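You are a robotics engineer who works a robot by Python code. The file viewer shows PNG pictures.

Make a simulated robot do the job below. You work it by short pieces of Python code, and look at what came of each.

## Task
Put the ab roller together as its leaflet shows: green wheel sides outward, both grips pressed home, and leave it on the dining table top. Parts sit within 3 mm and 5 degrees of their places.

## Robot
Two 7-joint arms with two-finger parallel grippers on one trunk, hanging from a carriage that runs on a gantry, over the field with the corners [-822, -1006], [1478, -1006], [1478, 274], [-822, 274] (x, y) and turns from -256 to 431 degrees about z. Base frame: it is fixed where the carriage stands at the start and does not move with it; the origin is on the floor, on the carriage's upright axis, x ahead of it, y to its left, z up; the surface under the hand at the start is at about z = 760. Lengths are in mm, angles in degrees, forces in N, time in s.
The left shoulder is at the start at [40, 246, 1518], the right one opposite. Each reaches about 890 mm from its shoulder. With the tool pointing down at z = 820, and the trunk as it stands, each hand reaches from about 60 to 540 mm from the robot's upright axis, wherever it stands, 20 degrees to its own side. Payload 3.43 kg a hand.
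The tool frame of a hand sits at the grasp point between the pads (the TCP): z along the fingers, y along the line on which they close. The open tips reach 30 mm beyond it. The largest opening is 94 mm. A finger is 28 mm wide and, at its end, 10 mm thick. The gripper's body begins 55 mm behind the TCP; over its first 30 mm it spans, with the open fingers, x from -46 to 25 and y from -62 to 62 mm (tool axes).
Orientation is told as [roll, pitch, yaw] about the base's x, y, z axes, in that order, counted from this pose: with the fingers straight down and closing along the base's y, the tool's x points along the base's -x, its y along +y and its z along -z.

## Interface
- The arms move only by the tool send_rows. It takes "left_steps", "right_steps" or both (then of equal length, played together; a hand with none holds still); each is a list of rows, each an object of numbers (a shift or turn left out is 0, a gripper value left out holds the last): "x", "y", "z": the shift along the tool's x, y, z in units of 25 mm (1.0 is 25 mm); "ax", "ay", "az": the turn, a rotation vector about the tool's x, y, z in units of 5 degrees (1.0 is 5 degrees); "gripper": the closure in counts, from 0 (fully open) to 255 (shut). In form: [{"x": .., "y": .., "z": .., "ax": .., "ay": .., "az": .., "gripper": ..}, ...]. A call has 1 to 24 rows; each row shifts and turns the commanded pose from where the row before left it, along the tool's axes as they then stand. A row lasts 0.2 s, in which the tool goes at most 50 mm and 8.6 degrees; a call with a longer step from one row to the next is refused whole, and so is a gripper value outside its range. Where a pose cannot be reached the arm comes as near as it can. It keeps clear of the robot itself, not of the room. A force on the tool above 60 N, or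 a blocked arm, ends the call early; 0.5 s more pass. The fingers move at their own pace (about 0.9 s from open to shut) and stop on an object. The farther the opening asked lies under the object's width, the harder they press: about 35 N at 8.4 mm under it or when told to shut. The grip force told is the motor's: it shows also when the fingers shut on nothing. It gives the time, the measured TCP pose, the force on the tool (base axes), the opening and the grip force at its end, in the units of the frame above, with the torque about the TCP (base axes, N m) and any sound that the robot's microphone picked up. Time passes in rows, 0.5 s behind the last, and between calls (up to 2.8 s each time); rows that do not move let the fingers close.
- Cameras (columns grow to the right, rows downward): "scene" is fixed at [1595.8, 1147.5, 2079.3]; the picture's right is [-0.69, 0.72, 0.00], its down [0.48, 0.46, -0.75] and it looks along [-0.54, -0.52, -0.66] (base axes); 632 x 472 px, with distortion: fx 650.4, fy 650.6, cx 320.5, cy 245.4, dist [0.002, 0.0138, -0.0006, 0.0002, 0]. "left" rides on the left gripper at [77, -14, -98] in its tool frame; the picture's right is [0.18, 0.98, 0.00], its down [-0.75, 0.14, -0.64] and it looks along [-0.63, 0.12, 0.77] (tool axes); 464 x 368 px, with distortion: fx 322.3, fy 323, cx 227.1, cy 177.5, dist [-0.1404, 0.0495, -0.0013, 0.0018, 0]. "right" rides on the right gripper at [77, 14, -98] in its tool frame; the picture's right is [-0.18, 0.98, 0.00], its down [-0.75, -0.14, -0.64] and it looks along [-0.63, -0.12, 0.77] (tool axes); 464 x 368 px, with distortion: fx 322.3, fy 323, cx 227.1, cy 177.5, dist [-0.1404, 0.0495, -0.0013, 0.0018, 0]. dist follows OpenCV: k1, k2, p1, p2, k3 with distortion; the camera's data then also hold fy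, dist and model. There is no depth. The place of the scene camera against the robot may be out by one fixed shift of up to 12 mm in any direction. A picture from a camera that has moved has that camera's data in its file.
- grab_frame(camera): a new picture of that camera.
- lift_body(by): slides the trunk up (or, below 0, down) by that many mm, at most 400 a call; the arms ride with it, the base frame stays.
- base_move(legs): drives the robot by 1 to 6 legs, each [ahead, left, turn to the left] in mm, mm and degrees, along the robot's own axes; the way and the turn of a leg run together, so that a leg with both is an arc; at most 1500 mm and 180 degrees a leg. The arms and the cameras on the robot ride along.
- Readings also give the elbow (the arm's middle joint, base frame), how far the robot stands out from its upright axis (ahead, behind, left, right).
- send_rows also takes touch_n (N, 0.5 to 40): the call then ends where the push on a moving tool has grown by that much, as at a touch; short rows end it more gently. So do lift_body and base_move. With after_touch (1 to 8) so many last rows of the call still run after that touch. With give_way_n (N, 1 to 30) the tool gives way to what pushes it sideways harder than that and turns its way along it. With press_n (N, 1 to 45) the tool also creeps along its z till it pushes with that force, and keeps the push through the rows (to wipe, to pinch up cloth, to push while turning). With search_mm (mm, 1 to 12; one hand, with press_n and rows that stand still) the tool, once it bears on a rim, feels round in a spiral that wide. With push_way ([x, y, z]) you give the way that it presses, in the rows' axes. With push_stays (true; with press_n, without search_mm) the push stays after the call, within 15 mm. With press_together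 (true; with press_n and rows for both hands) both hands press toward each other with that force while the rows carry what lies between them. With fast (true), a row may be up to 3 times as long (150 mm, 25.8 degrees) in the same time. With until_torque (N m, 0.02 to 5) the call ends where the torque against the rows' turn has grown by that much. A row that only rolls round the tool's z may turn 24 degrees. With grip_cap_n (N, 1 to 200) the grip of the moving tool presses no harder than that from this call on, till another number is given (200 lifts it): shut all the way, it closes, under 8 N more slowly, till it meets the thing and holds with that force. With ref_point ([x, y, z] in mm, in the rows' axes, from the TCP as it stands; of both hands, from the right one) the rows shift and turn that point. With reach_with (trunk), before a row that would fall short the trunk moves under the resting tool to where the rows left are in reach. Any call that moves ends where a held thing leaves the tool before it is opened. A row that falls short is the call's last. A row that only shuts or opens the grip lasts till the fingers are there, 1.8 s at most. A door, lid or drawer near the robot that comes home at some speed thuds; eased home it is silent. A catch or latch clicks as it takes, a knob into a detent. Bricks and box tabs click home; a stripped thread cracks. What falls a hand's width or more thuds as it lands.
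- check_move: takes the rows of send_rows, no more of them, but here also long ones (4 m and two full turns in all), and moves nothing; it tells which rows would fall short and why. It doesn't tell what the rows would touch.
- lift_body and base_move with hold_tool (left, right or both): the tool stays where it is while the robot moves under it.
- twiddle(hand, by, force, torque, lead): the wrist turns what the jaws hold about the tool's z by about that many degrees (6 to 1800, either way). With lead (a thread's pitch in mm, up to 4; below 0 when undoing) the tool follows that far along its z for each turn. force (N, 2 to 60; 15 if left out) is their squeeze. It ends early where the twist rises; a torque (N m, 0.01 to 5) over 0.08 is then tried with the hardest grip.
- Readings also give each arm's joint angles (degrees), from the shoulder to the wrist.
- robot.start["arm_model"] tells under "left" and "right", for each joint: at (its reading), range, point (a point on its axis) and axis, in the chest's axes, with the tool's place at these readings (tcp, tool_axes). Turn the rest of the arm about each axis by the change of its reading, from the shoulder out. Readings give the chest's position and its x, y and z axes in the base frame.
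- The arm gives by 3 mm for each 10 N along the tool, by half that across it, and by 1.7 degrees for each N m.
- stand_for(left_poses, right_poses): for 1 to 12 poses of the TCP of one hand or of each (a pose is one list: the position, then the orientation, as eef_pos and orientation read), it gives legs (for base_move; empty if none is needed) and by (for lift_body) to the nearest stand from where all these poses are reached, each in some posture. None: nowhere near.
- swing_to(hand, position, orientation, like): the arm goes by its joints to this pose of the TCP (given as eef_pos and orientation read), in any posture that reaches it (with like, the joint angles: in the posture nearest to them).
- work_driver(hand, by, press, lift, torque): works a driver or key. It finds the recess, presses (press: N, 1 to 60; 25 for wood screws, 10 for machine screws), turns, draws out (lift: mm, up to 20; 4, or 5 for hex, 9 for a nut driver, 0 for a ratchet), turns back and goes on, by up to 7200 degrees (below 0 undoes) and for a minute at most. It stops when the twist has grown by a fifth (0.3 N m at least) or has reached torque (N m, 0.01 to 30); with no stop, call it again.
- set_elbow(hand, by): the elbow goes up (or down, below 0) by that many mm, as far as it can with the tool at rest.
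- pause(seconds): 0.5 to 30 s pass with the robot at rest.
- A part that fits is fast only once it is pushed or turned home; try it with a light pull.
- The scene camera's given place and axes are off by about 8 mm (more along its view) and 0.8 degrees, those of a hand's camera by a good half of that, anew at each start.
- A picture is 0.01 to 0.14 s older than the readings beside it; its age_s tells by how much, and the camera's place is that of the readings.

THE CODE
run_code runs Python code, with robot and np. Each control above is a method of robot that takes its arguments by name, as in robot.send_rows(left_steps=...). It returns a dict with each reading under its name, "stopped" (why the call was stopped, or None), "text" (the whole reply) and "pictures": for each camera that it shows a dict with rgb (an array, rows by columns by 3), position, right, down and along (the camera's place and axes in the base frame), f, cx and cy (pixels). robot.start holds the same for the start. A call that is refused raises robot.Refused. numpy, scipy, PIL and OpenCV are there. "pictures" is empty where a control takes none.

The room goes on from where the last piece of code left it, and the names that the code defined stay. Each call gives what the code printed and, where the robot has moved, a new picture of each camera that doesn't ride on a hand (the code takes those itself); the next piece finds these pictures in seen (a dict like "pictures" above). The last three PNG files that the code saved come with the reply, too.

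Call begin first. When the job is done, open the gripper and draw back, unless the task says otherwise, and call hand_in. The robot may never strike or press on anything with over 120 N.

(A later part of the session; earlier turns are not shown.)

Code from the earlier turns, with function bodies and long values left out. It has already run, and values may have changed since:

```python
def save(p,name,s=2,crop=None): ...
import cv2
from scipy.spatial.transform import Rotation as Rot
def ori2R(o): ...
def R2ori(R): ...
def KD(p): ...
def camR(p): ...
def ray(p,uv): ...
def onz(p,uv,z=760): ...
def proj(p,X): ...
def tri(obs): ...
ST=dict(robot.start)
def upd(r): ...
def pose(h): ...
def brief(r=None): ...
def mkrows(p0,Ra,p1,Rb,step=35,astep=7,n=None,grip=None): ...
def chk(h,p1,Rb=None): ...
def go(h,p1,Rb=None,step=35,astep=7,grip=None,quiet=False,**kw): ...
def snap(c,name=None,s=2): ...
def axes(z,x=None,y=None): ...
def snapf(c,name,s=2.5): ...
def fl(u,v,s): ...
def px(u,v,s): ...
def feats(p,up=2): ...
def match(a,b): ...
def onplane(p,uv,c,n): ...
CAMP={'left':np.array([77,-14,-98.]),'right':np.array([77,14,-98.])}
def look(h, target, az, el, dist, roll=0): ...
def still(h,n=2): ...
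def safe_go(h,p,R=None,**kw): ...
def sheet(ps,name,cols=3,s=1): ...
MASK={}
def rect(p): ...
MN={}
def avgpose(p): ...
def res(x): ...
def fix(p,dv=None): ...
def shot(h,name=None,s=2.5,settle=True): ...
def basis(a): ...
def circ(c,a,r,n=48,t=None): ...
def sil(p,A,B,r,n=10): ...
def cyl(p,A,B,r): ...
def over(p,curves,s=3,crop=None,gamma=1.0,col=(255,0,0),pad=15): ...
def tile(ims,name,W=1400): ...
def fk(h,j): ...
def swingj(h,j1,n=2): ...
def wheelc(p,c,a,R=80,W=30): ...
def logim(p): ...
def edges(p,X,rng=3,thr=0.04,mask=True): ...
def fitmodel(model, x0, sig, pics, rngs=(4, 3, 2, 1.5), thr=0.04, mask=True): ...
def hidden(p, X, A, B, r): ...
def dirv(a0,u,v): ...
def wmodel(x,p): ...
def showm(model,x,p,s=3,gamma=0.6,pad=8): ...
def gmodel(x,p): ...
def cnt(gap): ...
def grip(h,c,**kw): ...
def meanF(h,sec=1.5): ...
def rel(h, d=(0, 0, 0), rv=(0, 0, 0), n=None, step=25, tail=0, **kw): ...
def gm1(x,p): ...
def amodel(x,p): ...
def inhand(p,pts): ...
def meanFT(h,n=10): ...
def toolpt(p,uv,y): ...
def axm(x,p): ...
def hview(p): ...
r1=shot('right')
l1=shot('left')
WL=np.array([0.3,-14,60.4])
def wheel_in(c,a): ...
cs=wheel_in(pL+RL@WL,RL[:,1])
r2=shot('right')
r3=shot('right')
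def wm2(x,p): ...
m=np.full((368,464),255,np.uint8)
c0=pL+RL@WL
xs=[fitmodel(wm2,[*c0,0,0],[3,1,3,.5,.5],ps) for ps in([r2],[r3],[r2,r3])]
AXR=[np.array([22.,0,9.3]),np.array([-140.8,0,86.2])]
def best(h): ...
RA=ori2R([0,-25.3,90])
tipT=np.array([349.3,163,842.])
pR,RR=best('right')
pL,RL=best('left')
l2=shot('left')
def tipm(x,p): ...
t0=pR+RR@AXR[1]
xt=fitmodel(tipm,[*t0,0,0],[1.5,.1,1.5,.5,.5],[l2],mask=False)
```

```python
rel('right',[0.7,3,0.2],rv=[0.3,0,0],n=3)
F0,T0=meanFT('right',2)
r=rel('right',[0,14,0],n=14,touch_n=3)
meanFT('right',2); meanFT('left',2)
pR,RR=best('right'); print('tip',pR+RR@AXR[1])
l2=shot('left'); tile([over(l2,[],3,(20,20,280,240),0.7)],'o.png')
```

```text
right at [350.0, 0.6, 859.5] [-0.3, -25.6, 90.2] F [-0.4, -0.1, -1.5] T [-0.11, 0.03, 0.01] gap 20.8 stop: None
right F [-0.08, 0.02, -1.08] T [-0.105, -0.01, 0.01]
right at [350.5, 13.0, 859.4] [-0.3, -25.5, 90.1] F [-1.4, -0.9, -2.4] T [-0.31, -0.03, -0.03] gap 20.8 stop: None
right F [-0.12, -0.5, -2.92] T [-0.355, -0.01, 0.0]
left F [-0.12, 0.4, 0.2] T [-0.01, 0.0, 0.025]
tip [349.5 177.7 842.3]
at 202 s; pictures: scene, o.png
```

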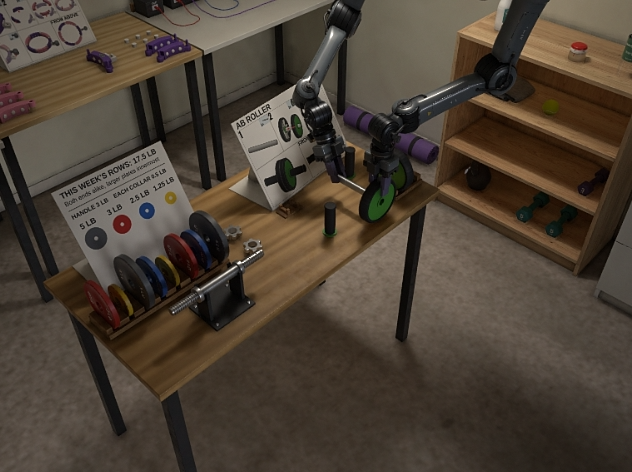

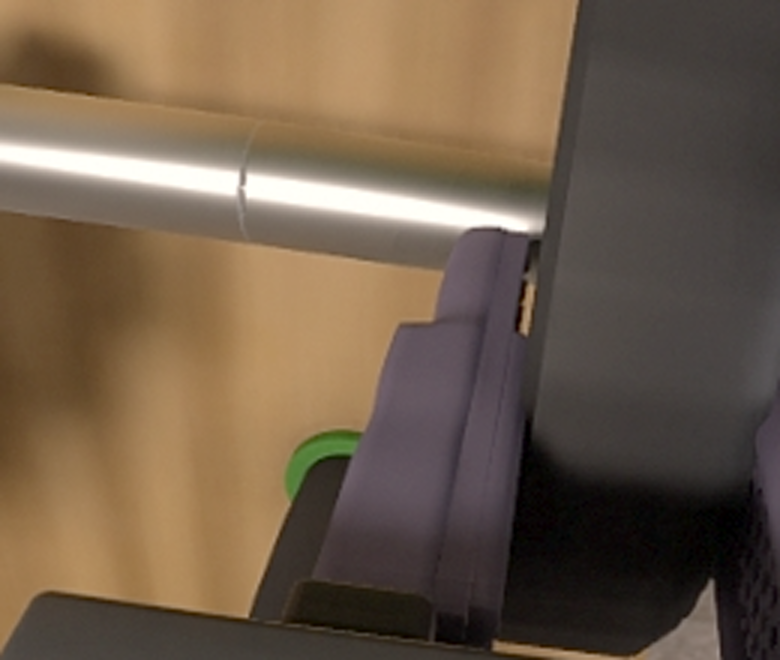

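```python
def both(n=3):
    A=[]
    for i in range(n):
        r=upd(robot.pause(seconds=0.6)); A.append(np.r_[r['right_mean force'],r['right_ft_torque'],r['left_mean force'],r['left_ft_torque']])
    A=np.mean(A,0); print(' R F',A[:3].round(1).tolist(),'T',A[3:6].round(2).tolist(),'| L F',A[6:9].round(1).tolist(),'T',A[9:].round(2).tolist()); return A
rel('right',[0,0,-1.3],n=2); both()
for k in range(3):
    r=rel('right',[0,12,0],n=6,touch_n=4); A=both()
    if r['stopped']: break
pR,RR=best('right'); print('tip',pR+RR@AXR[1])
l2=shot('left'); tile([over(l2,[],2,None,0.7)],'o.png')
```

```text
right at [351.1, 14.1, 859.2] [-0.4, -25.6, 90.2] F [0.3, 0.4, -0.9] T [-0.2, 0.02, -0.03] gap 20.8 stop: None
 R F [0.3, -0.1, -1.6] T [-0.14, -0.0, -0.03] | L F [-0.0, -0.2, -1.1] T [-0.01, -0.02, 0.01]
right at [349.4, 26.1, 857.8] [-0.4, -25.8, 90.1] F [-0.1, 0.0, -1.7] T [-0.13, -0.05, -0.06] gap 20.8 stop: None
 R F [0.1, 0.4, -1.7] T [-0.15, -0.0, -0.04] | L F [-0.1, -0.2, -1.0] T [0.0, 0.02, 0.02]
right at [350.6, 37.5, 858.2] [-0.3, -25.8, 90.2] F [-0.2, -0.1, -1.2] T [-0.1, 0.0, 0.02] gap 20.8 stop: None
 R F [0.1, -0.0, -1.5] T [-0.1, 0.0, 0.0] | L F [0.0, -0.0, -1.4] T [-0.01, -0.01, -0.01]
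right at [348.7, 50.4, 857.4] [-0.3, -25.9, 90.2] F [-0.2, 0.3, -1.4] T [-0.12, -0.02, 0.01] gap 20.8 stop: None
 R F [0.0, -0.0, -1.6] T [-0.12, 0.0, -0.02] | L F [-0.0, 0.1, -1.5] T [-0.0, -0.01, 0.0]
tip [348.9 214.7 840.9]
at 215 s; pictures: scene, o.png
```

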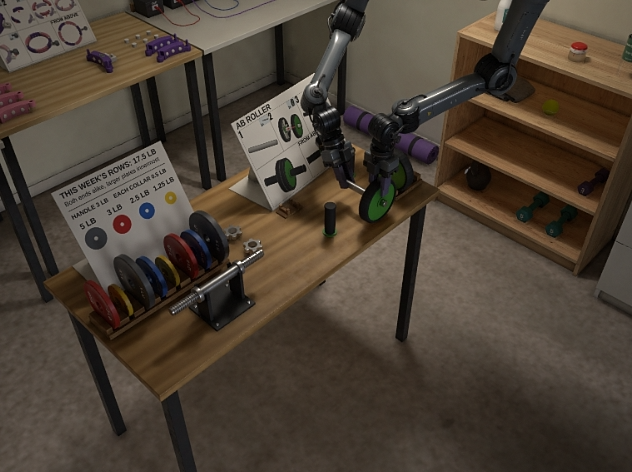

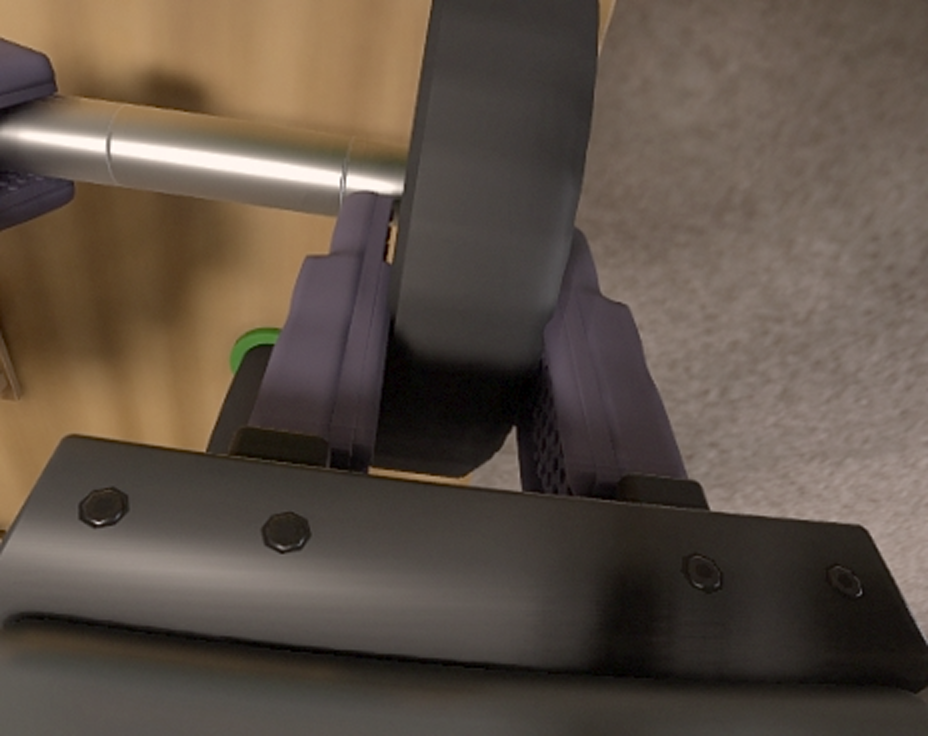

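```python
print(chk('right',pose('right')[0]+[0,46,0]))
r=rel('right',[0,26,0],n=13,touch_n=4); A=both(2)
if not r['stopped']:
    r=rel('left',[0,-12,0],n=8,touch_n=4); A=both(2)
pR,RR=best('right'); pL,RL=best('left'); print('tip',pR+RR@AXR[1],'face',pL+RL@WL)
l2=shot('left'); tile([over(l2,[],2,None,0.7)],'o.png'); save(snap('scene'),'sc.png',6,(290,90,430,240)); brief()
```

```text
every row is in reach
right at [349.2, 76.9, 856.8] [-0.3, -25.9, 90.2] F [0.2, 0.7, -0.9] T [-0.1, -0.01, -0.01] gap 20.8 stop: None
 R F [0.1, 0.0, -1.3] T [-0.12, 0.0, 0.0] | L F [-0.2, 0.1, -1.2] T [0.0, 0.0, 0.01]
left at [350.2, 173.3, 903.4] [0.1, 0.3, -0.1] F [0.6, -0.8, -1.0] T [0.03, -0.04, 0.03] gap 32.2 stop: None
 R F [-0.5, 0.2, -0.8] T [-0.05, -0.0, 0.07] | L F [0.6, 0.2, -2.1] T [0.02, -0.04, -0.01]
tip [348.8 240.9 841.5] face [349.4 160.1 842. ]
t=222.4 stopped=None
 left: p=[350.3, 173.6, 903.4] o=[0.1, 0.3, -0.1] F=[0.7, -0.5, -1.2] T=[0.02, -0.03, 0.03] gap=32.2 gf=35.0 j=[6.7, -6.1, -26.0, 70.9, 13.8, -79.4, 12.9]
 right: p=[349.0, 76.7, 856.9] o=[-0.3, -25.9, 90.2] F=[-0.3, -0.2, -0.9] T=[-0.03, 0.02, 0.04] gap=20.8 gf=35.1 j=[20.5, 8.7, -35.6, 51.9, -50.3, -34.0, -15.5]
at 222 s; pictures: scene, o.png, sc.png
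```

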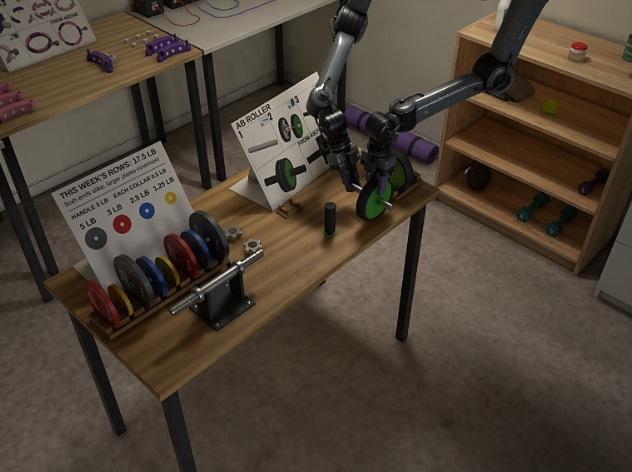

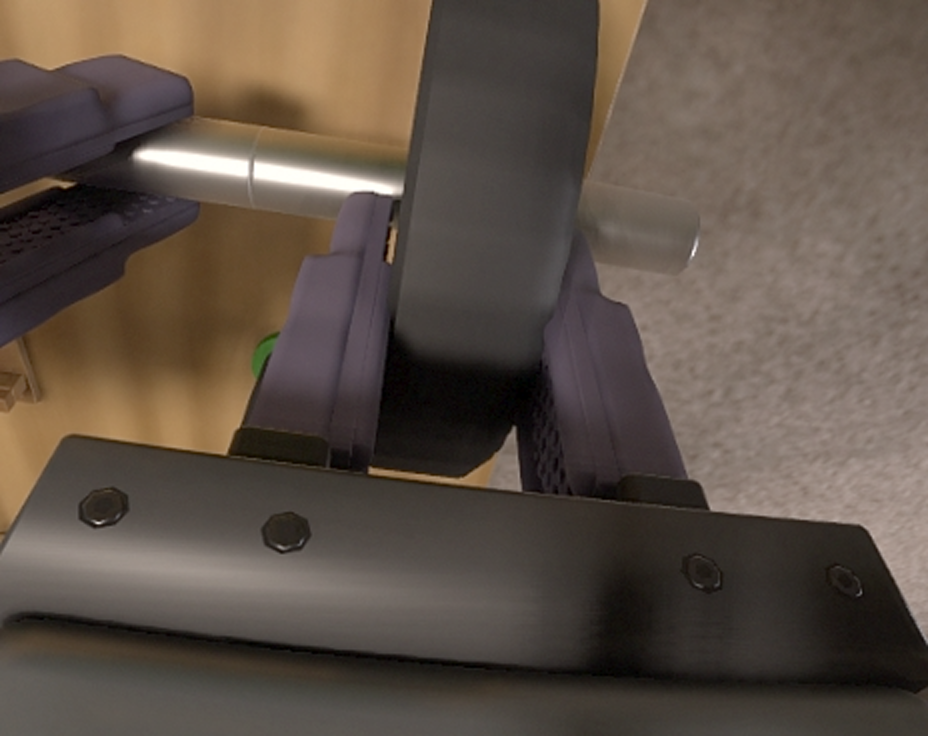

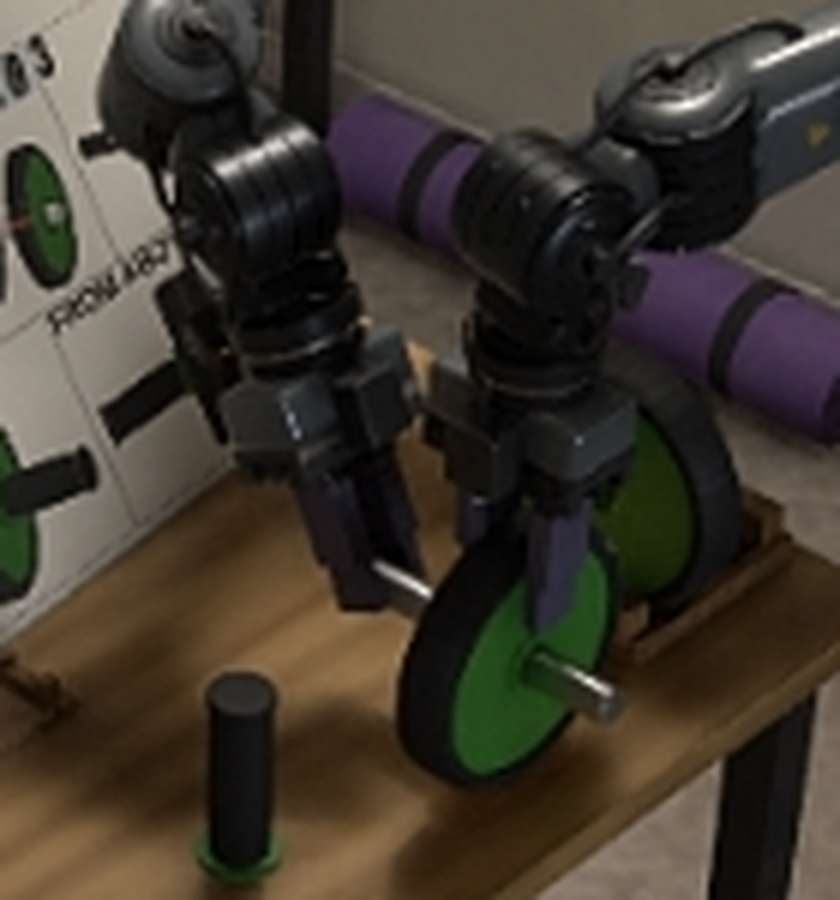

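```python
print(chk('left',pose('left')[0]+[0,-10,0]))
r=rel('left',[-0.3,-9.5,-0.4],n=9,touch_n=4); A=both(2)
def rel2(dl,dr,n,tail=0,**kw):
    rows={}
    for h,d in(('left',dl),('right',dr)):
        p0,Ra=pose(h); rows[h+'_steps']=mkrows(p0,Ra,p0+np.array(d,float),Ra,n=n)+[{}]*tail
    r=upd(robot.send_rows(**rows,**kw))
    print('L',ST['left_eef_pos'],'R',ST['right_eef_pos'],'gaps',ST['left_finger_gap'],ST['right_finger_gap'],'stop:',r['stopped']); return r
rel2([0,0,-4],[0,0,-4],4); both(2)
for i in range(5):
    rel2([0,0,-1],[0,0,-1],2); A=both(2)
    if A[2]+A[8]>-1.8: break
pR,RR=best('right'); pL,RL=best('left'); print('tip',pR+RR@AXR[1],'face',pL+RL@WL)
```

```text
every row is in reach
left at [349.5, 164.6, 901.3] [0.1, 0.3, -0.1] F [0.3, -0.2, -1.8] T [0.0, 0.03, -0.01] gap 32.2 stop: None
 R F [-0.7, -0.1, -0.8] T [-0.07, 0.02, 0.03] | L F [0.6, -0.1, -1.8] T [0.02, -0.04, 0.02]
L [348.9, 165.1, 898.8] R [349.7, 76.1, 852.9] gaps 32.2 20.8 stop: None
 R F [-0.2, 0.1, -0.1] T [0.02, 0.0, 0.01] | L F [0.6, 0.0, -2.6] T [0.01, -0.01, 0.02]
L [349.6, 165.3, 897.0] R [350.0, 77.1, 852.5] gaps 32.2 20.8 stop: None
 R F [-0.0, -0.4, 0.4] T [0.02, 0.01, -0.01] | L F [0.0, 0.2, -3.1] T [0.02, 0.0, 0.0]
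L [351.0, 164.1, 897.3] R [350.1, 76.7, 852.1] gaps 32.2 20.8 stop: None
 R F [0.0, -0.2, -0.7] T [-0.08, 0.02, 0.0] | L F [-0.4, 0.2, -2.0] T [0.02, 0.0, -0.0]
L [351.0, 164.3, 897.2] R [350.1, 77.1, 852.0] gaps 32.2 20.8 stop: None
 R F [-0.1, 0.0, -0.5] T [-0.06, 0.0, -0.03] | L F [-0.2, 0.2, -0.7] T [-0.0, 0.02, -0.02]
tip [349.5 241.4 836. ] face [349.8 150.7 836.3]
at 234 s; pictures: scene
```

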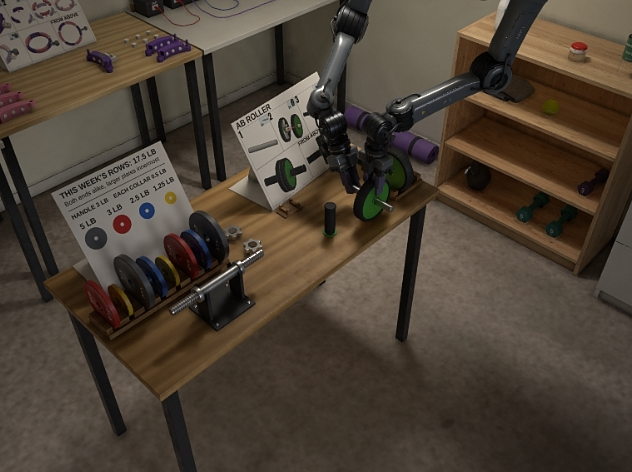

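```python
grip('left',cnt(44))
both(2)
rel('left',[0,3,62],step=10)
both(1)
RLa=ori2R([0,-25,-90])
safe_go('left',[350,215,975],ori2R([0,-5,-20]),step=15)
safe_go('left',[350,255,930],RLa,step=15,astep=6)
l3=shot('left')
pR,RR=best('right'); AXW=[pR+RR@q for q in AXR]; print(AXW)
def wheel_out(c,a): return [circ(c+a*30,a,11.1),circ(c+a*30,a,19.2),circ(c+a*28,a,62.4),circ(c+26*a,a,74.5),circ(c+2*a,a,74.5)]
tile([over(l3,cyl(l3,*AXW,11)+wheel_out(np.array([349.7,151,836]),np.array([0,1.,0])),2.5,None,0.7)],'o.png'); brief()
```

```text
left gap 44.4 gf 0.0 F [-0.2, -0.3, 0.1] None
 R F [0.0, -0.0, -0.2] T [0.0, 0.02, 0.02] | L F [0.2, -0.3, 0.1] T [0.02, 0.02, -0.0]
left at [349.2, 166.9, 957.2] [0.1, 0.2, -0.1] F [0.6, -1.3, 0.8] T [-0.02, 0.04, -0.04] gap 44.4 stop: None
 R F [0.1, -0.4, -0.2] T [-0.05, -0.03, 0.0] | L F [-0.2, -0.0, -0.2] T [0.02, 0.01, 0.0]
left at [352.3 215.2 976.4] [0.1, -5.2, -19.7] err [2.3 0.2 1.4] 0.38 F [-0.2, 0.4, -0.4] gap 44.4
left at [349.4 253.9 929.9] [0.1, -25.0, -90.3] err [-0.6 -1.1 -0.1] 0.27 F [0.6, 0.4, 0.3] gap 44.4
[array([349.8,  61.4, 833.2]), array([349.6, 241.5, 835.2])]
t=243.4 stopped=None
 left: p=[349.4, 254.0, 929.9] o=[0.0, -25.0, -90.2] F=[-0.2, 0.4, 0.2] T=[0.01, -0.03, 0.02] gap=44.4 gf=0.1 j=[7.6, -8.3, 19.1, 72.3, -68.6, -75.5, -40.6]
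 right: p=[350.3, 77.2, 850.7] o=[-0.3, -25.9, 90.1] F=[0.3, 0.4, -0.3] T=[-0.05, 0.01, 0.01] gap=20.8 gf=34.8 j=[20.9, 8.2, -36.0, 49.9, -49.2, -33.0, -16.7]
at 243 s; pictures: scene, o.png
```

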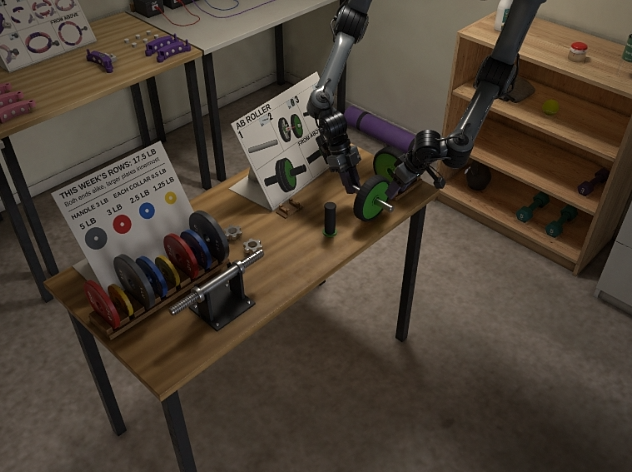

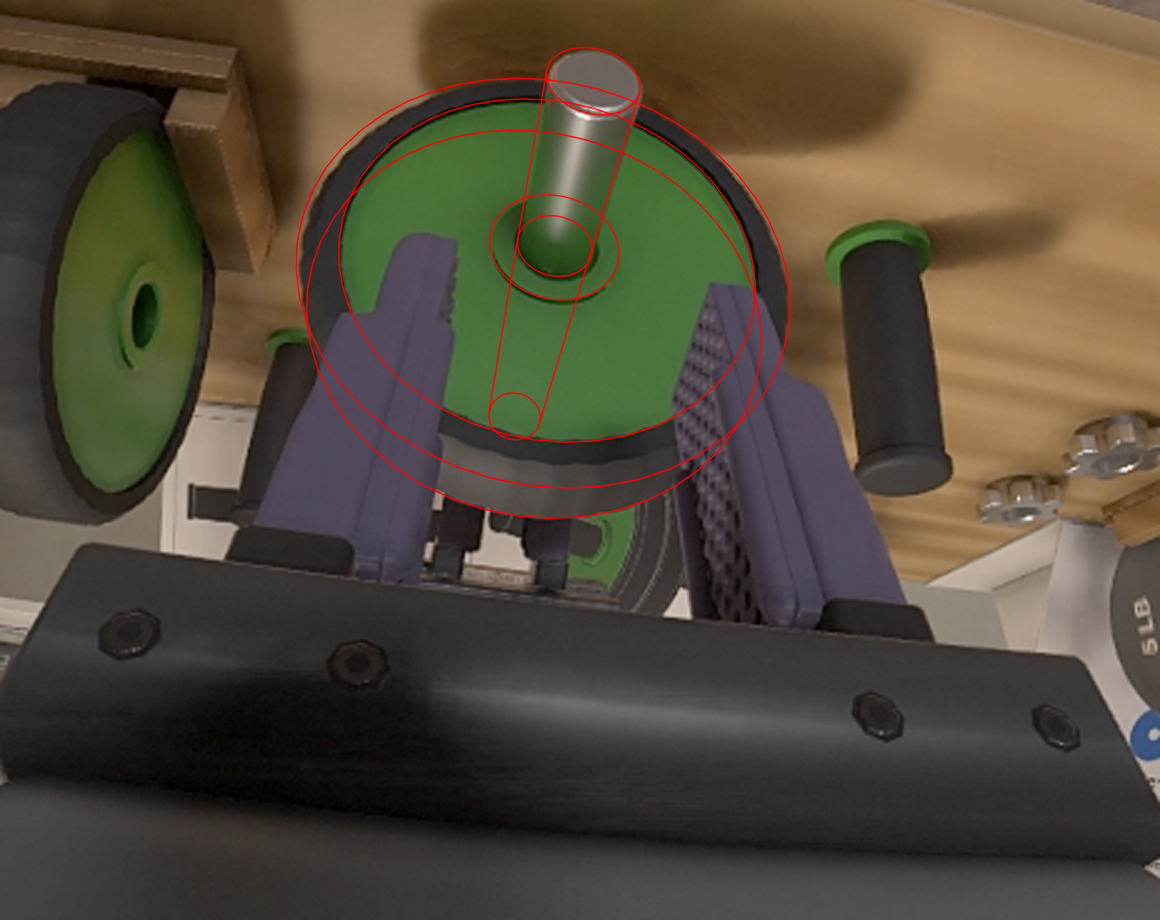

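```python
safe_go('left',[350,232,865],RLa,step=12)
go('left',[350,218,828.5],RLa,step=5,touch_n=4)
l4=shot('left'); both(1)
tile([over(l4,cyl(l4,*AXW,11),2,None,0.7)],'o.png'); 
def endm(x,p):
    T=x[:3];a=dirv([0,-1,0],x[3],x[4])
    return [(circ(T+a*1.0,a,11.0,40),None)]
print(fitmodel(endm,[*AXW[1],0,0],[2,1,2,.2,.2],[l3,l4],mask=False,rngs=(4,3,2)))
brief()
```

```text
left at [347.3 232.6 863.3] [0.0, -25.0, -90.2] err [-2.7  0.6 -1.7] 0.2 F [0.4, -0.8, -0.2] gap 44.4
left at [351.1 218.1 830.8] [0.0, -25.0, -89.8] err [1.1 0.1 2.3] 0.2 F [0.3, -0.5, 0.3] gap 44.4
 R F [-0.1, -0.1, -0.3] T [-0.01, -0.01, -0.01] | L F [-0.0, -0.2, 0.1] T [0.01, 0.03, -0.02]
n 75 med 0.41
[349.9 242.5 836.7   0.    0. ]
t=248.3 stopped=None
 left: p=[351.2, 218.0, 830.8] o=[0.0, -25.0, -89.7] F=[-0.5, 0.1, -0.5] T=[0.01, 0.03, -0.02] gap=44.4 gf=0.0 j=[12.1, -1.9, 0.5, 48.7, -40.9, -53.3, -55.0]
 right: p=[350.3, 77.2, 850.7] o=[-0.3, -25.9, 90.1] F=[0.8, -0.1, -0.5] T=[-0.01, -0.01, -0.01] gap=20.8 gf=34.1 j=[20.9, 8.2, -35.9, 49.9, -49.2, -33.0, -16.7]
at 248 s; pictures: scene, o.png
```

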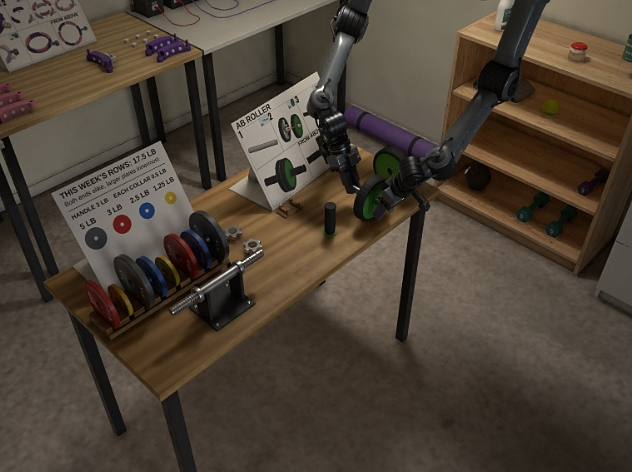

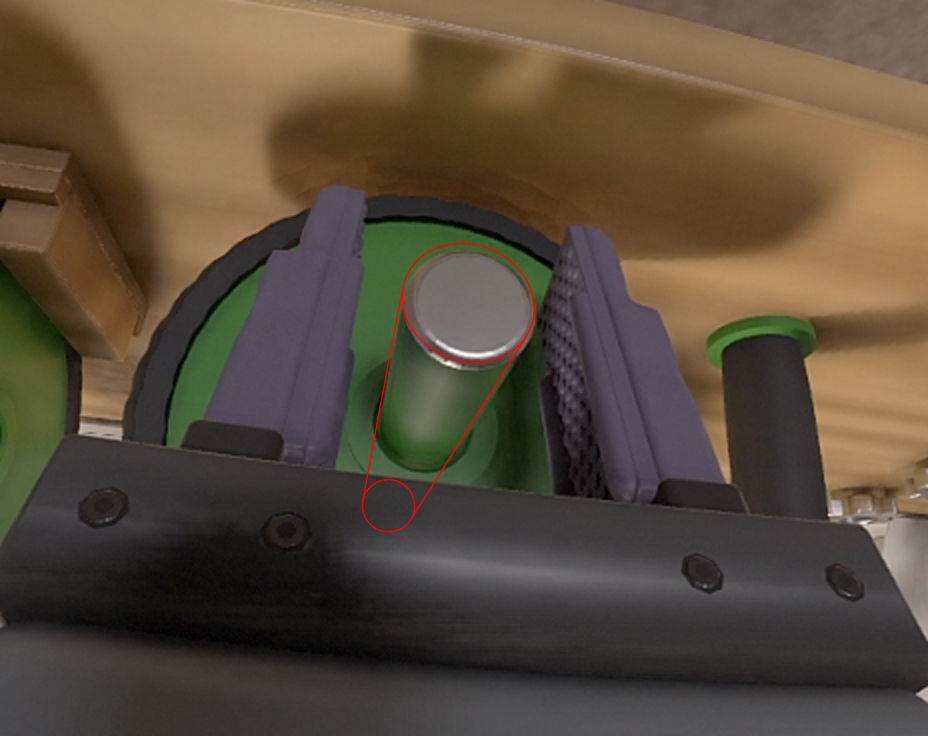

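```python
rel2([-0.8,0,-2],[0,0,1.0],2); both(2)
grip('left',255,grip_cap_n=8); both(2)
grip('left',255,grip_cap_n=200); both(3); brief()
```

```text
L [351.2, 218.7, 829.0] R [350.2, 77.1, 851.0] gaps 44.4 20.8 stop: None
 R F [-0.5, -0.6, -0.4] T [-0.04, 0.02, 0.02] | L F [0.1, 0.1, -0.0] T [-0.0, 0.0, -0.0]
left gap 25.7 gf 9.0 F [-0.1, 0.3, 1.1] None
 R F [0.0, 0.0, -0.4] T [-0.01, -0.03, -0.02] | L F [-0.4, -0.0, 0.2] T [-0.01, 0.0, -0.02]
left gap 25.1 gf 33.1 F [-0.5, -0.3, 0.9] None
 R F [-0.1, -0.0, -0.1] T [-0.04, -0.01, -0.01] | L F [-0.1, 0.0, 0.1] T [0.0, 0.01, 0.0]
t=256.4 stopped=None
 left: p=[350.4, 219.0, 828.8] o=[-0.1, -25.0, -89.8] F=[-0.4, -0.9, 0.1] T=[0.02, 0.01, 0.0] gap=25.1 gf=33.1 j=[12.2, -1.8, 0.3, 48.2, -40.6, -53.0, -55.2]
 right: p=[349.8, 76.9, 852.4] o=[-0.3, -25.9, 90.1] F=[0.0, 0.5, 0.4] T=[-0.04, 0.02, 0.0] gap=20.8 gf=35.3 j=[20.9, 8.1, -36.0, 50.0, -49.1, -33.3, -16.5]
at 256 s; pictures: scene
```

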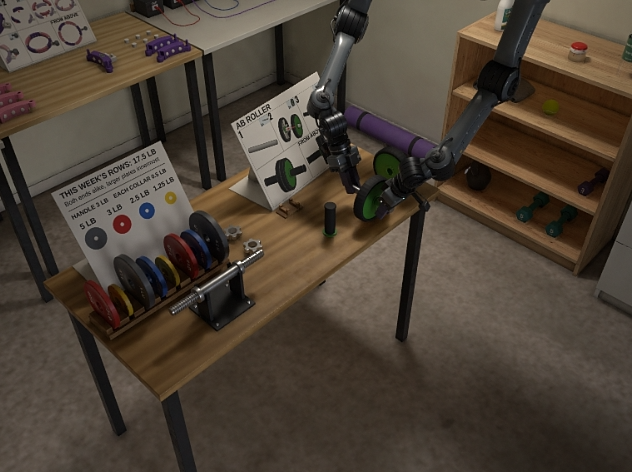

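```python
grip('right',cnt(46)); both(2)
EV=[shot('right')]
rel('right',[0,-15,45],step=12); EV.append(shot('right'))
safe_go('right',[315,55,915],ori2R([0,-20,70]),step=12); EV.append(shot('right'))
safe_go('right',[385,55,915],ori2R([0,-20,105]),step=12); EV.append(shot('right'))
def endm2(x,p):
    T=x[:3];a=dirv([0,1,0],x[3],x[4]); c=T+a*x[5]
    return [(circ(T+a*1.0,a,11.0,40),None)]+[(X,None) for X in sil(p,T+a*10,T+a*80,11,12)]
MASK['right']=np.full((368,464),255,np.uint8); MASK['right'][215:]=0
xe=fitmodel(endm2,[350,61.5,835,0,0,90],[2,1,2,.4,.4,1],EV,rngs=(4,3,2)); print(xe)
tile([over(p,[X for X,_ in endm2(xe,p)]+wheel_in(np.array([349.8,151,836]),np.array([0,1.,0]))[:2],3,'auto',0.7,pad=25) for p in EV],'o.png')
```

```text
right gap 45.5 gf 0.2 F [-0.3, 0.4, 0.6] None
 R F [0.1, -0.0, 0.0] T [0.0, 0.02, -0.03] | L F [-0.8, -0.1, 0.0] T [0.0, 0.0, 0.0]
right at [347.9, 60.4, 896.7] [-0.3, -25.7, 90.1] F [-0.8, 0.2, -0.5] T [-0.03, -0.02, 0.02] gap 45.5 stop: None
right at [317.7  55.  914.4] [0.3, -20.0, 70.0] err [ 2.7  0.  -0.6] 0.3 F [1.0, -0.1, 0.5] gap 45.5
right at [385.6  54.3 915.8] [-0.4, -19.9, 104.9] err [ 0.6 -0.7  0.8] 0.46 F [0.6, 0.1, 0.5] gap 45.5
n 226 med 0.52
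[349.   61.5 833.9   0.    0.4  90. ]
at 265 s; pictures: scene, o.png
```

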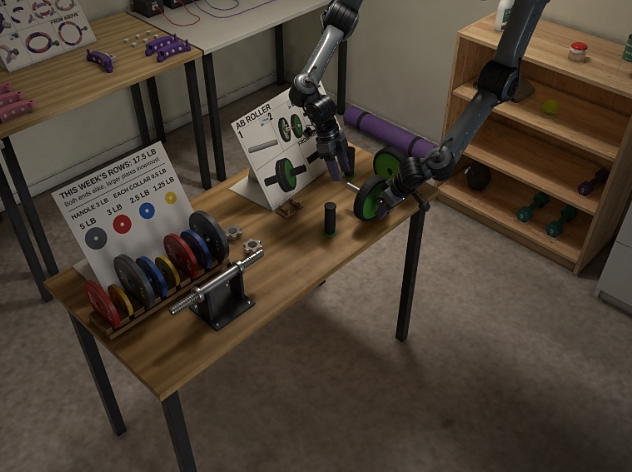

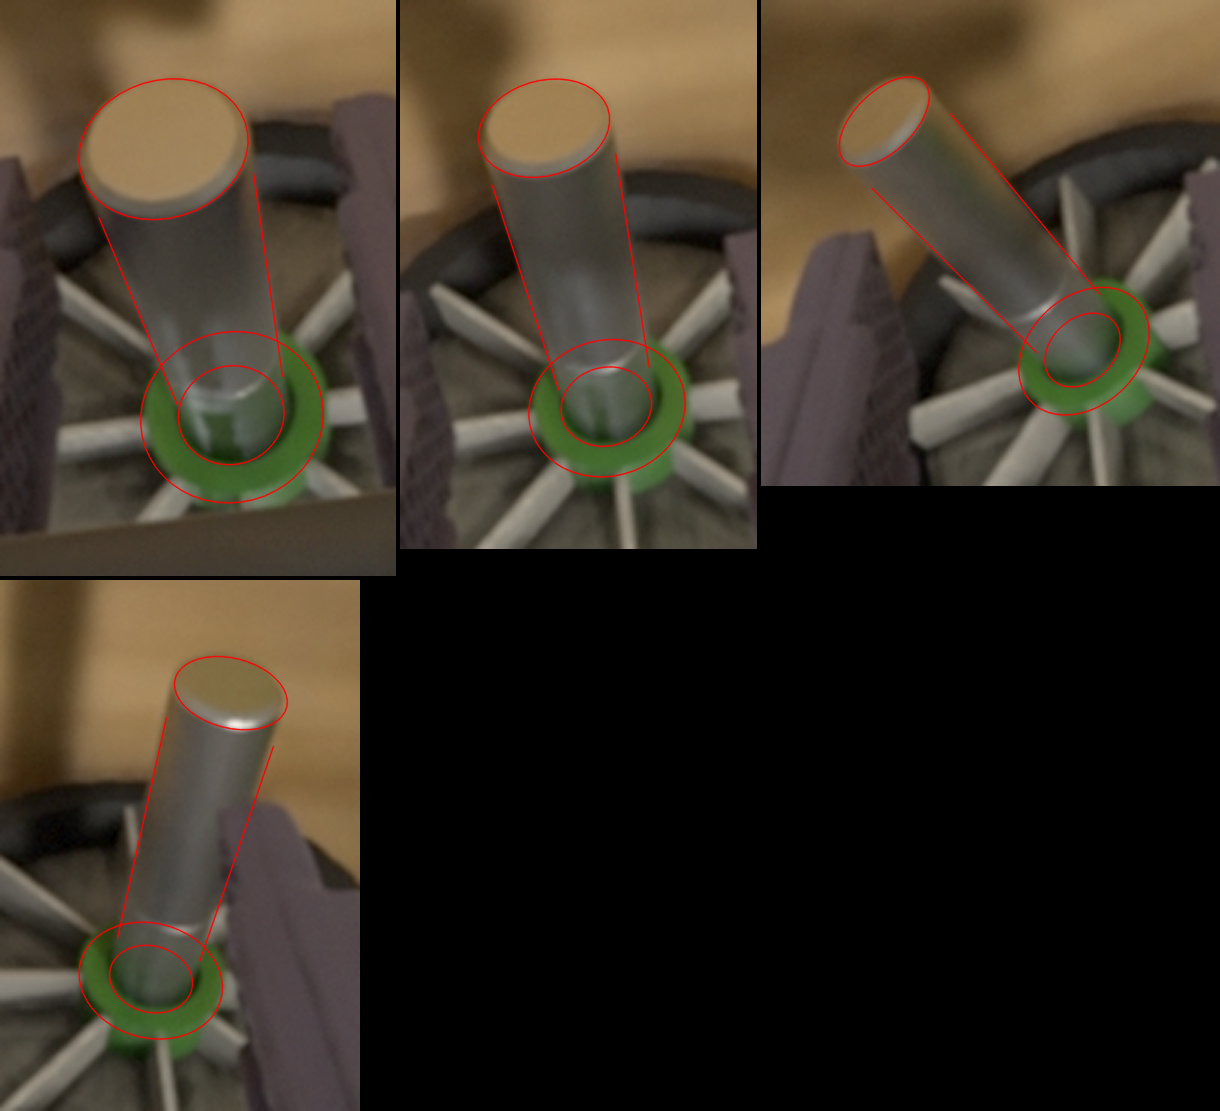

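```python
rel('left',[0,0,6],rv=[-0.8,0,0],n=6); both(3)
EV=[shot('right')]
safe_go('right',[349,60,890],ori2R([0,-25,90]),step=12); EV.append(shot('right'))
safe_go('right',[310,55,915],ori2R([0,-15,60]),step=12); EV.append(shot('right'))
safe_go('right',[345,60,915],ori2R([0,0,10]),step=12); EV.append(shot('right'))
xe=fitmodel(endm2,[349,61.5,841,0,0,90],[2,1,3,.4,.4,1],EV,rngs=(5,3,2)); print(xe,dirv([0,1,0],*xe[3:5]).round(4).tolist())
tile([over(p,[X for X,_ in endm2(xe,p)],3,'auto',0.7,pad=25) for p in EV],'o.png'); both(2)
```

```text
left at [350.5, 217.5, 833.7] [-0.1, -25.5, -89.7] F [0.1, 0.6, -2.1] T [0.16, -0.02, -0.01] gap 25.1 stop: None
 R F [0.1, 0.0, -0.1] T [-0.01, -0.01, 0.0] | L F [0.1, 0.1, -2.8] T [0.17, 0.01, -0.01]
right at [348.2  60.5 890.8] [0.5, -24.8, 89.8] err [-0.8  0.5  0.8] 0.5 F [0.2, -1.4, 0.0] gap 45.5
right at [309.1  54.4 913.9] [0.1, -15.2, 60.2] err [-0.9 -0.6 -1.1] 0.32 F [-1.0, 1.2, 0.2] gap 45.5
right at [346.2  61.4 914.6] [0.0, -0.2, 10.1] err [ 1.2  1.4 -0.4] 0.22 F [-0.5, 0.2, 0.1] gap 45.5
n 204 med 0.44
[349.8  61.9 841.4   0.1   1.4  90. ] [0.0023, 0.9997, -0.0239]
 R F [-0.2, -0.3, -0.2] T [0.01, -0.0, 0.02] | L F [0.1, 0.1, -3.0] T [0.15, 0.02, 0.02]
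at 276 s; pictures: scene, o.png
```

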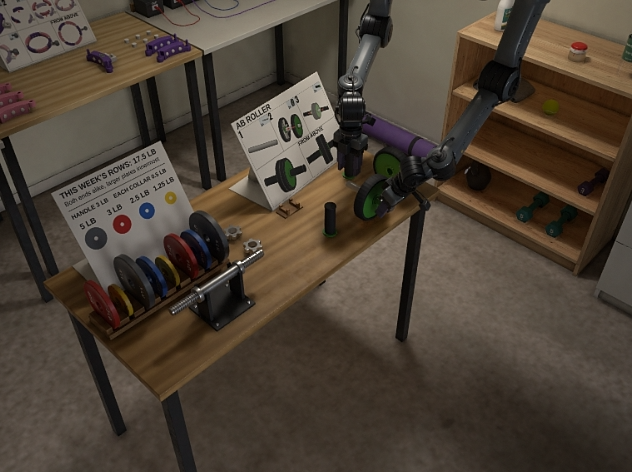

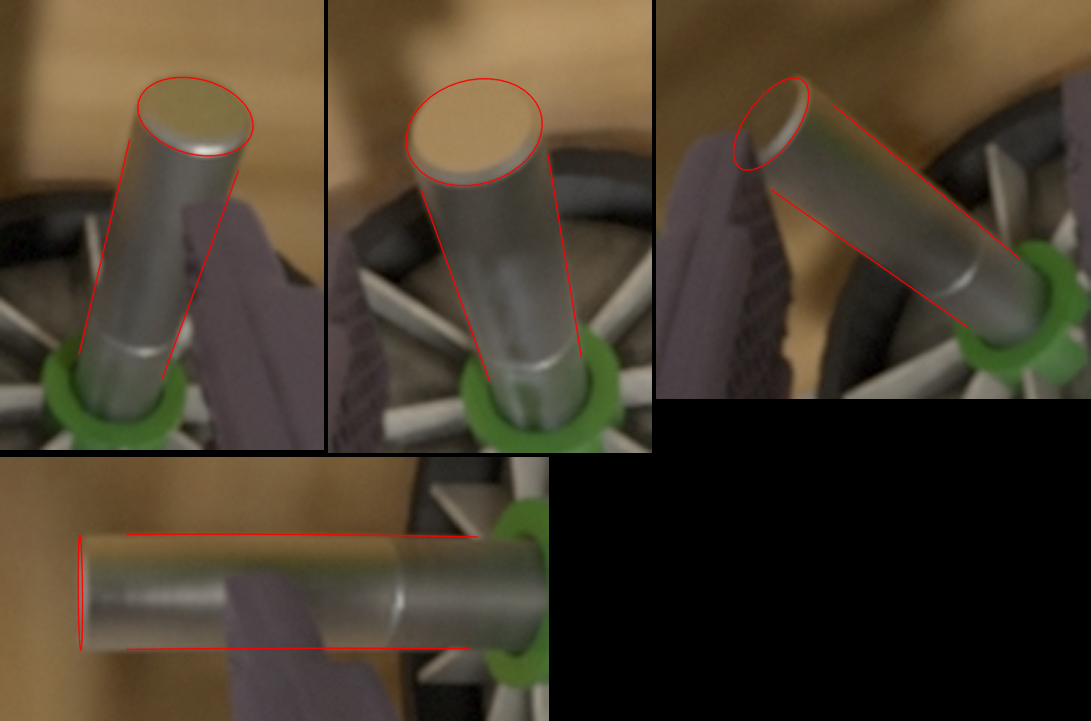

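```python
safe_go('right',[320,50,990],ori2R([0,0,20]),step=20)
RW=ori2R([0,0,90])
safe_go('right',[197.3,120.5,980],RW,step=20,astep=6)
wr=shot('right')
tile([over(wr,cyl(wr,[185.4,120.5,844.1],[208.6,120.5,844.1],74.4)+[circ([212.7,120.5,844.1],[1,0,0],11.1)],2,None,0.7)],'o.png',1500); brief()
```

```text
right at [319.3  50.1 993.1] [-0.2, -0.3, 19.7] err [-0.7  0.1  3.1] 0.47 F [0.4, 0.4, -1.5] gap 45.5
right at [196.5 121.1 979.4] [0.3, 0.0, 90.1] err [-0.8  0.6 -0.6] 0.32 F [0.7, -0.1, -0.3] gap 45.5
t=281.2 stopped=None
 left: p=[350.5, 217.4, 833.9] o=[-0.1, -25.6, -89.7] F=[0.0, 0.2, -2.8] T=[0.18, 0.02, 0.01] gap=25.1 gf=32.6 j=[11.8, -1.9, 1.4, 49.6, -42.5, -53.9, -54.3]
 right: p=[197.3, 121.4, 979.7] o=[0.4, 0.0, 90.2] F=[-0.9, 0.8, -0.2] T=[0.0, 0.0, -0.01] gap=45.5 gf=0.0 j=[-7.1, -0.8, -31.7, 98.3, -54.1, -95.1, -4.8]
at 281 s; pictures: scene, o.png
```

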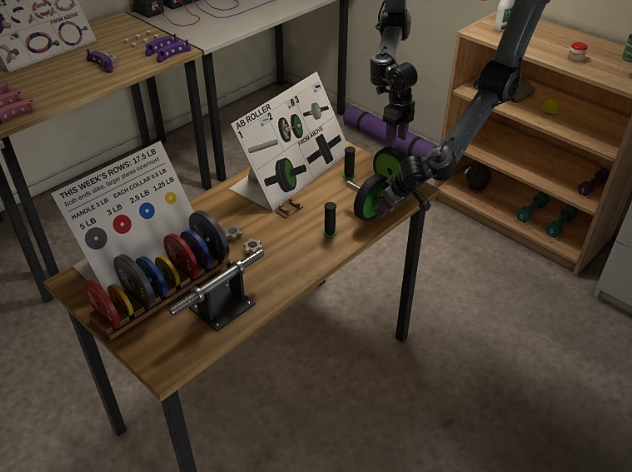

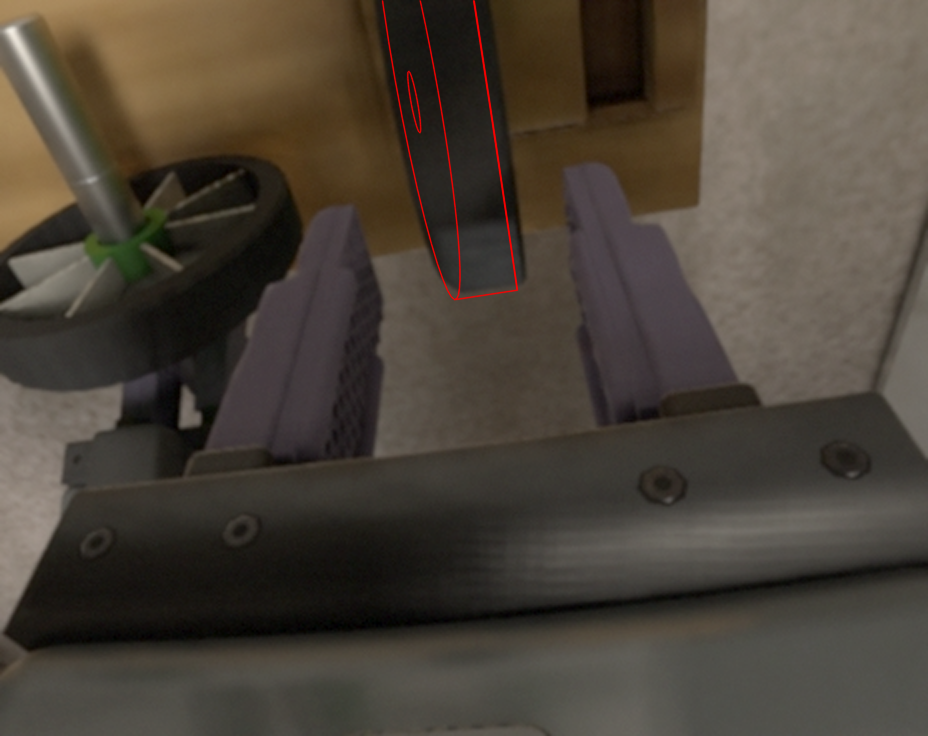

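```python
go('right',[197,120.5,935],RW,step=15)
go('right',[197,120.5,903],RW,step=6,touch_n=6)
still('right'); pa,Ra_=best('right')
grip('right',255); both(2)
pb,Rb_=best('right')
cw=np.array([183.4,120.5,843.8]); print(Ra_.T@(cw-pa),Rb_.T@(cw-pb))
WR=0.5*(Ra_.T@(cw-pa)+Rb_.T@(cw-pb)); WR[1]=14
rel('right',[0,0,15],n=5); both(2)
rel('right',[0,0,45],n=5); both(1)
wr=shot('right','r.png',2); brief()
```

```text
right at [198.  119.2 934.2] [0.0, 0.0, 90.0] err [ 1.  -1.3 -0.8] 0.0 F [0.1, -0.2, 0.0] gap 45.5
right at [194.8 120.3 902.6] [0.0, 0.0, 90.1] err [-2.2 -0.2 -0.4] 0.1 F [-0.1, -0.6, -0.2] gap 45.5
right gap 32.2 gf 35.2 F [-1.3, -0.3, 0.8] None
 R F [0.4, 0.1, 0.5] T [0.0, -0.02, -0.01] | L F [-0.1, -0.1, -2.9] T [0.14, 0.01, -0.02]
[ 0.4 11.7 59.7] [ 0.5 11.4 59.7]
right at [195.8, 122.0, 918.5] [0.0, 0.0, 90.0] F [-0.4, -0.5, -1.3] T [0.0, -0.01, 0.02] gap 32.2 stop: None
 R F [-0.2, -0.2, -1.5] T [-0.02, -0.02, 0.02] | L F [0.1, 0.1, -3.0] T [0.18, -0.0, -0.01]
right at [194.0, 120.0, 963.0] [0.0, 0.0, 90.1] F [0.6, -0.7, -1.1] T [0.01, -0.02, -0.01] gap 32.2 stop: None
 R F [-0.1, -0.0, -1.3] T [0.0, 0.0, -0.01] | L F [-0.2, -0.0, -2.8] T [0.18, -0.01, -0.02]
t=291.9 stopped=None
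 left: p=[350.4, 217.4, 833.9] o=[-0.1, -25.6, -89.7] F=[0.1, -0.5, -2.3] T=[0.14, 0.04, -0.02] gap=25.1 gf=33.0 j=[11.8, -1.9, 1.4, 49.6, -42.5, -53.9, -54.2]
 right: p=[193.9, 120.3, 962.8] o=[0.0, 0.0, 90.1] F=[0.8, -0.6, -1.8] T=[-0.02, 0.05, 0.0] gap=32.2 gf=35.2 j=[-4.9, 1.7, -34.5, 95.9, -55.9, -91.6, 0.3]
at 292 s; pictures: scene, r.png
```

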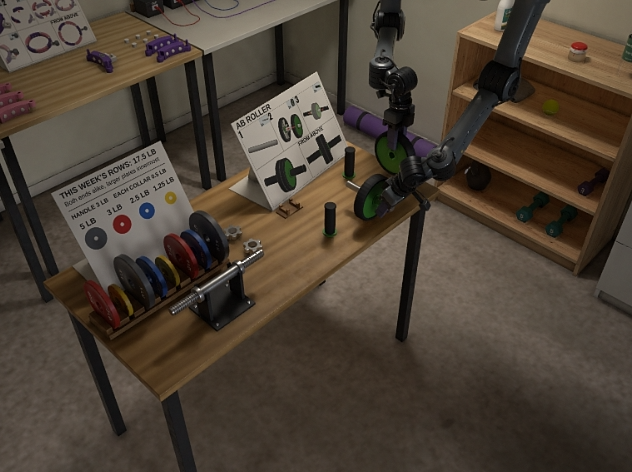

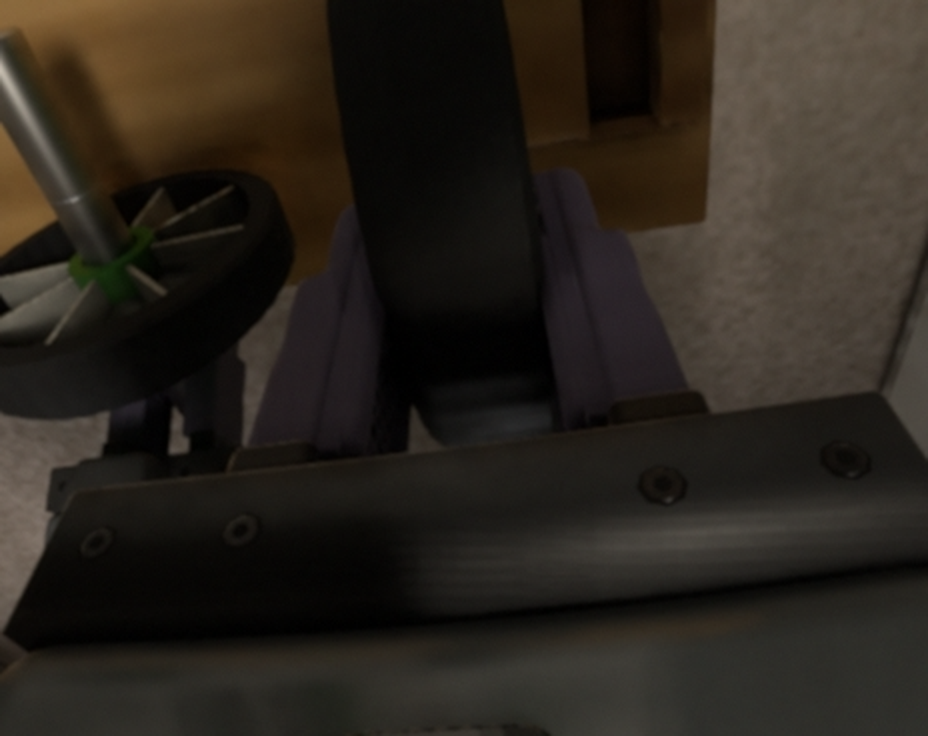

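```python
safe_go('right',[205,110,1015],RW,step=15)
safe_go('right',[270,45,1015],ori2R([0,0,50]),step=15,astep=5)
R00=ori2R([0,0,0])
safe_go('right',[350,32,1010],R00,step=15,astep=5)
EA=np.array([349.8,62,841.4])
safe_go('right',EA+[0,-12,0]-R00@WR,R00,step=12)
r5=shot('right'); pR,RR=best('right'); print('bore',pR+RR@WR,RR[:,1].round(4).tolist())
tile([over(r5,cyl(r5,EA,EA+[0,88,0],11)+[circ(pR+RR@WR,RR[:,1],11.1)],3,(130,0,464,240),0.7)],'o.png'); both(1)
```

```text
right at [ 206.8  111.6 1016.8] [0.1, 0.0, 90.1] err [1.8 1.6 1.8] 0.14 F [-0.7, -0.1, -1.9] gap 32.2
right at [ 269.7   42.9 1014.6] [-0.2, -0.1, 49.6] err [-0.3 -2.1 -0.4] 0.46 F [0.5, 0.0, -1.4] gap 32.2
right at [ 349.1   35.  1010.1] [-0.2, 0.1, -0.1] err [-0.9  3.   0.1] 0.24 F [-1.0, 0.0, -1.0] gap 32.2
right at [349.9  34.5 900.1] [0.0, -0.2, 0.1] err [-0.3 -1.5 -1. ] 0.22 F [0.5, -0.9, -1.8] gap 32.2
bore [349.4  48.1 840. ] [-0.0015, 1.0, 0.0002]
 R F [0.2, 0.2, -1.5] T [-0.03, -0.02, -0.03] | L F [-0.2, 0.4, -2.8] T [0.1, 0.01, -0.06]
at 302 s; pictures: scene, o.png
```

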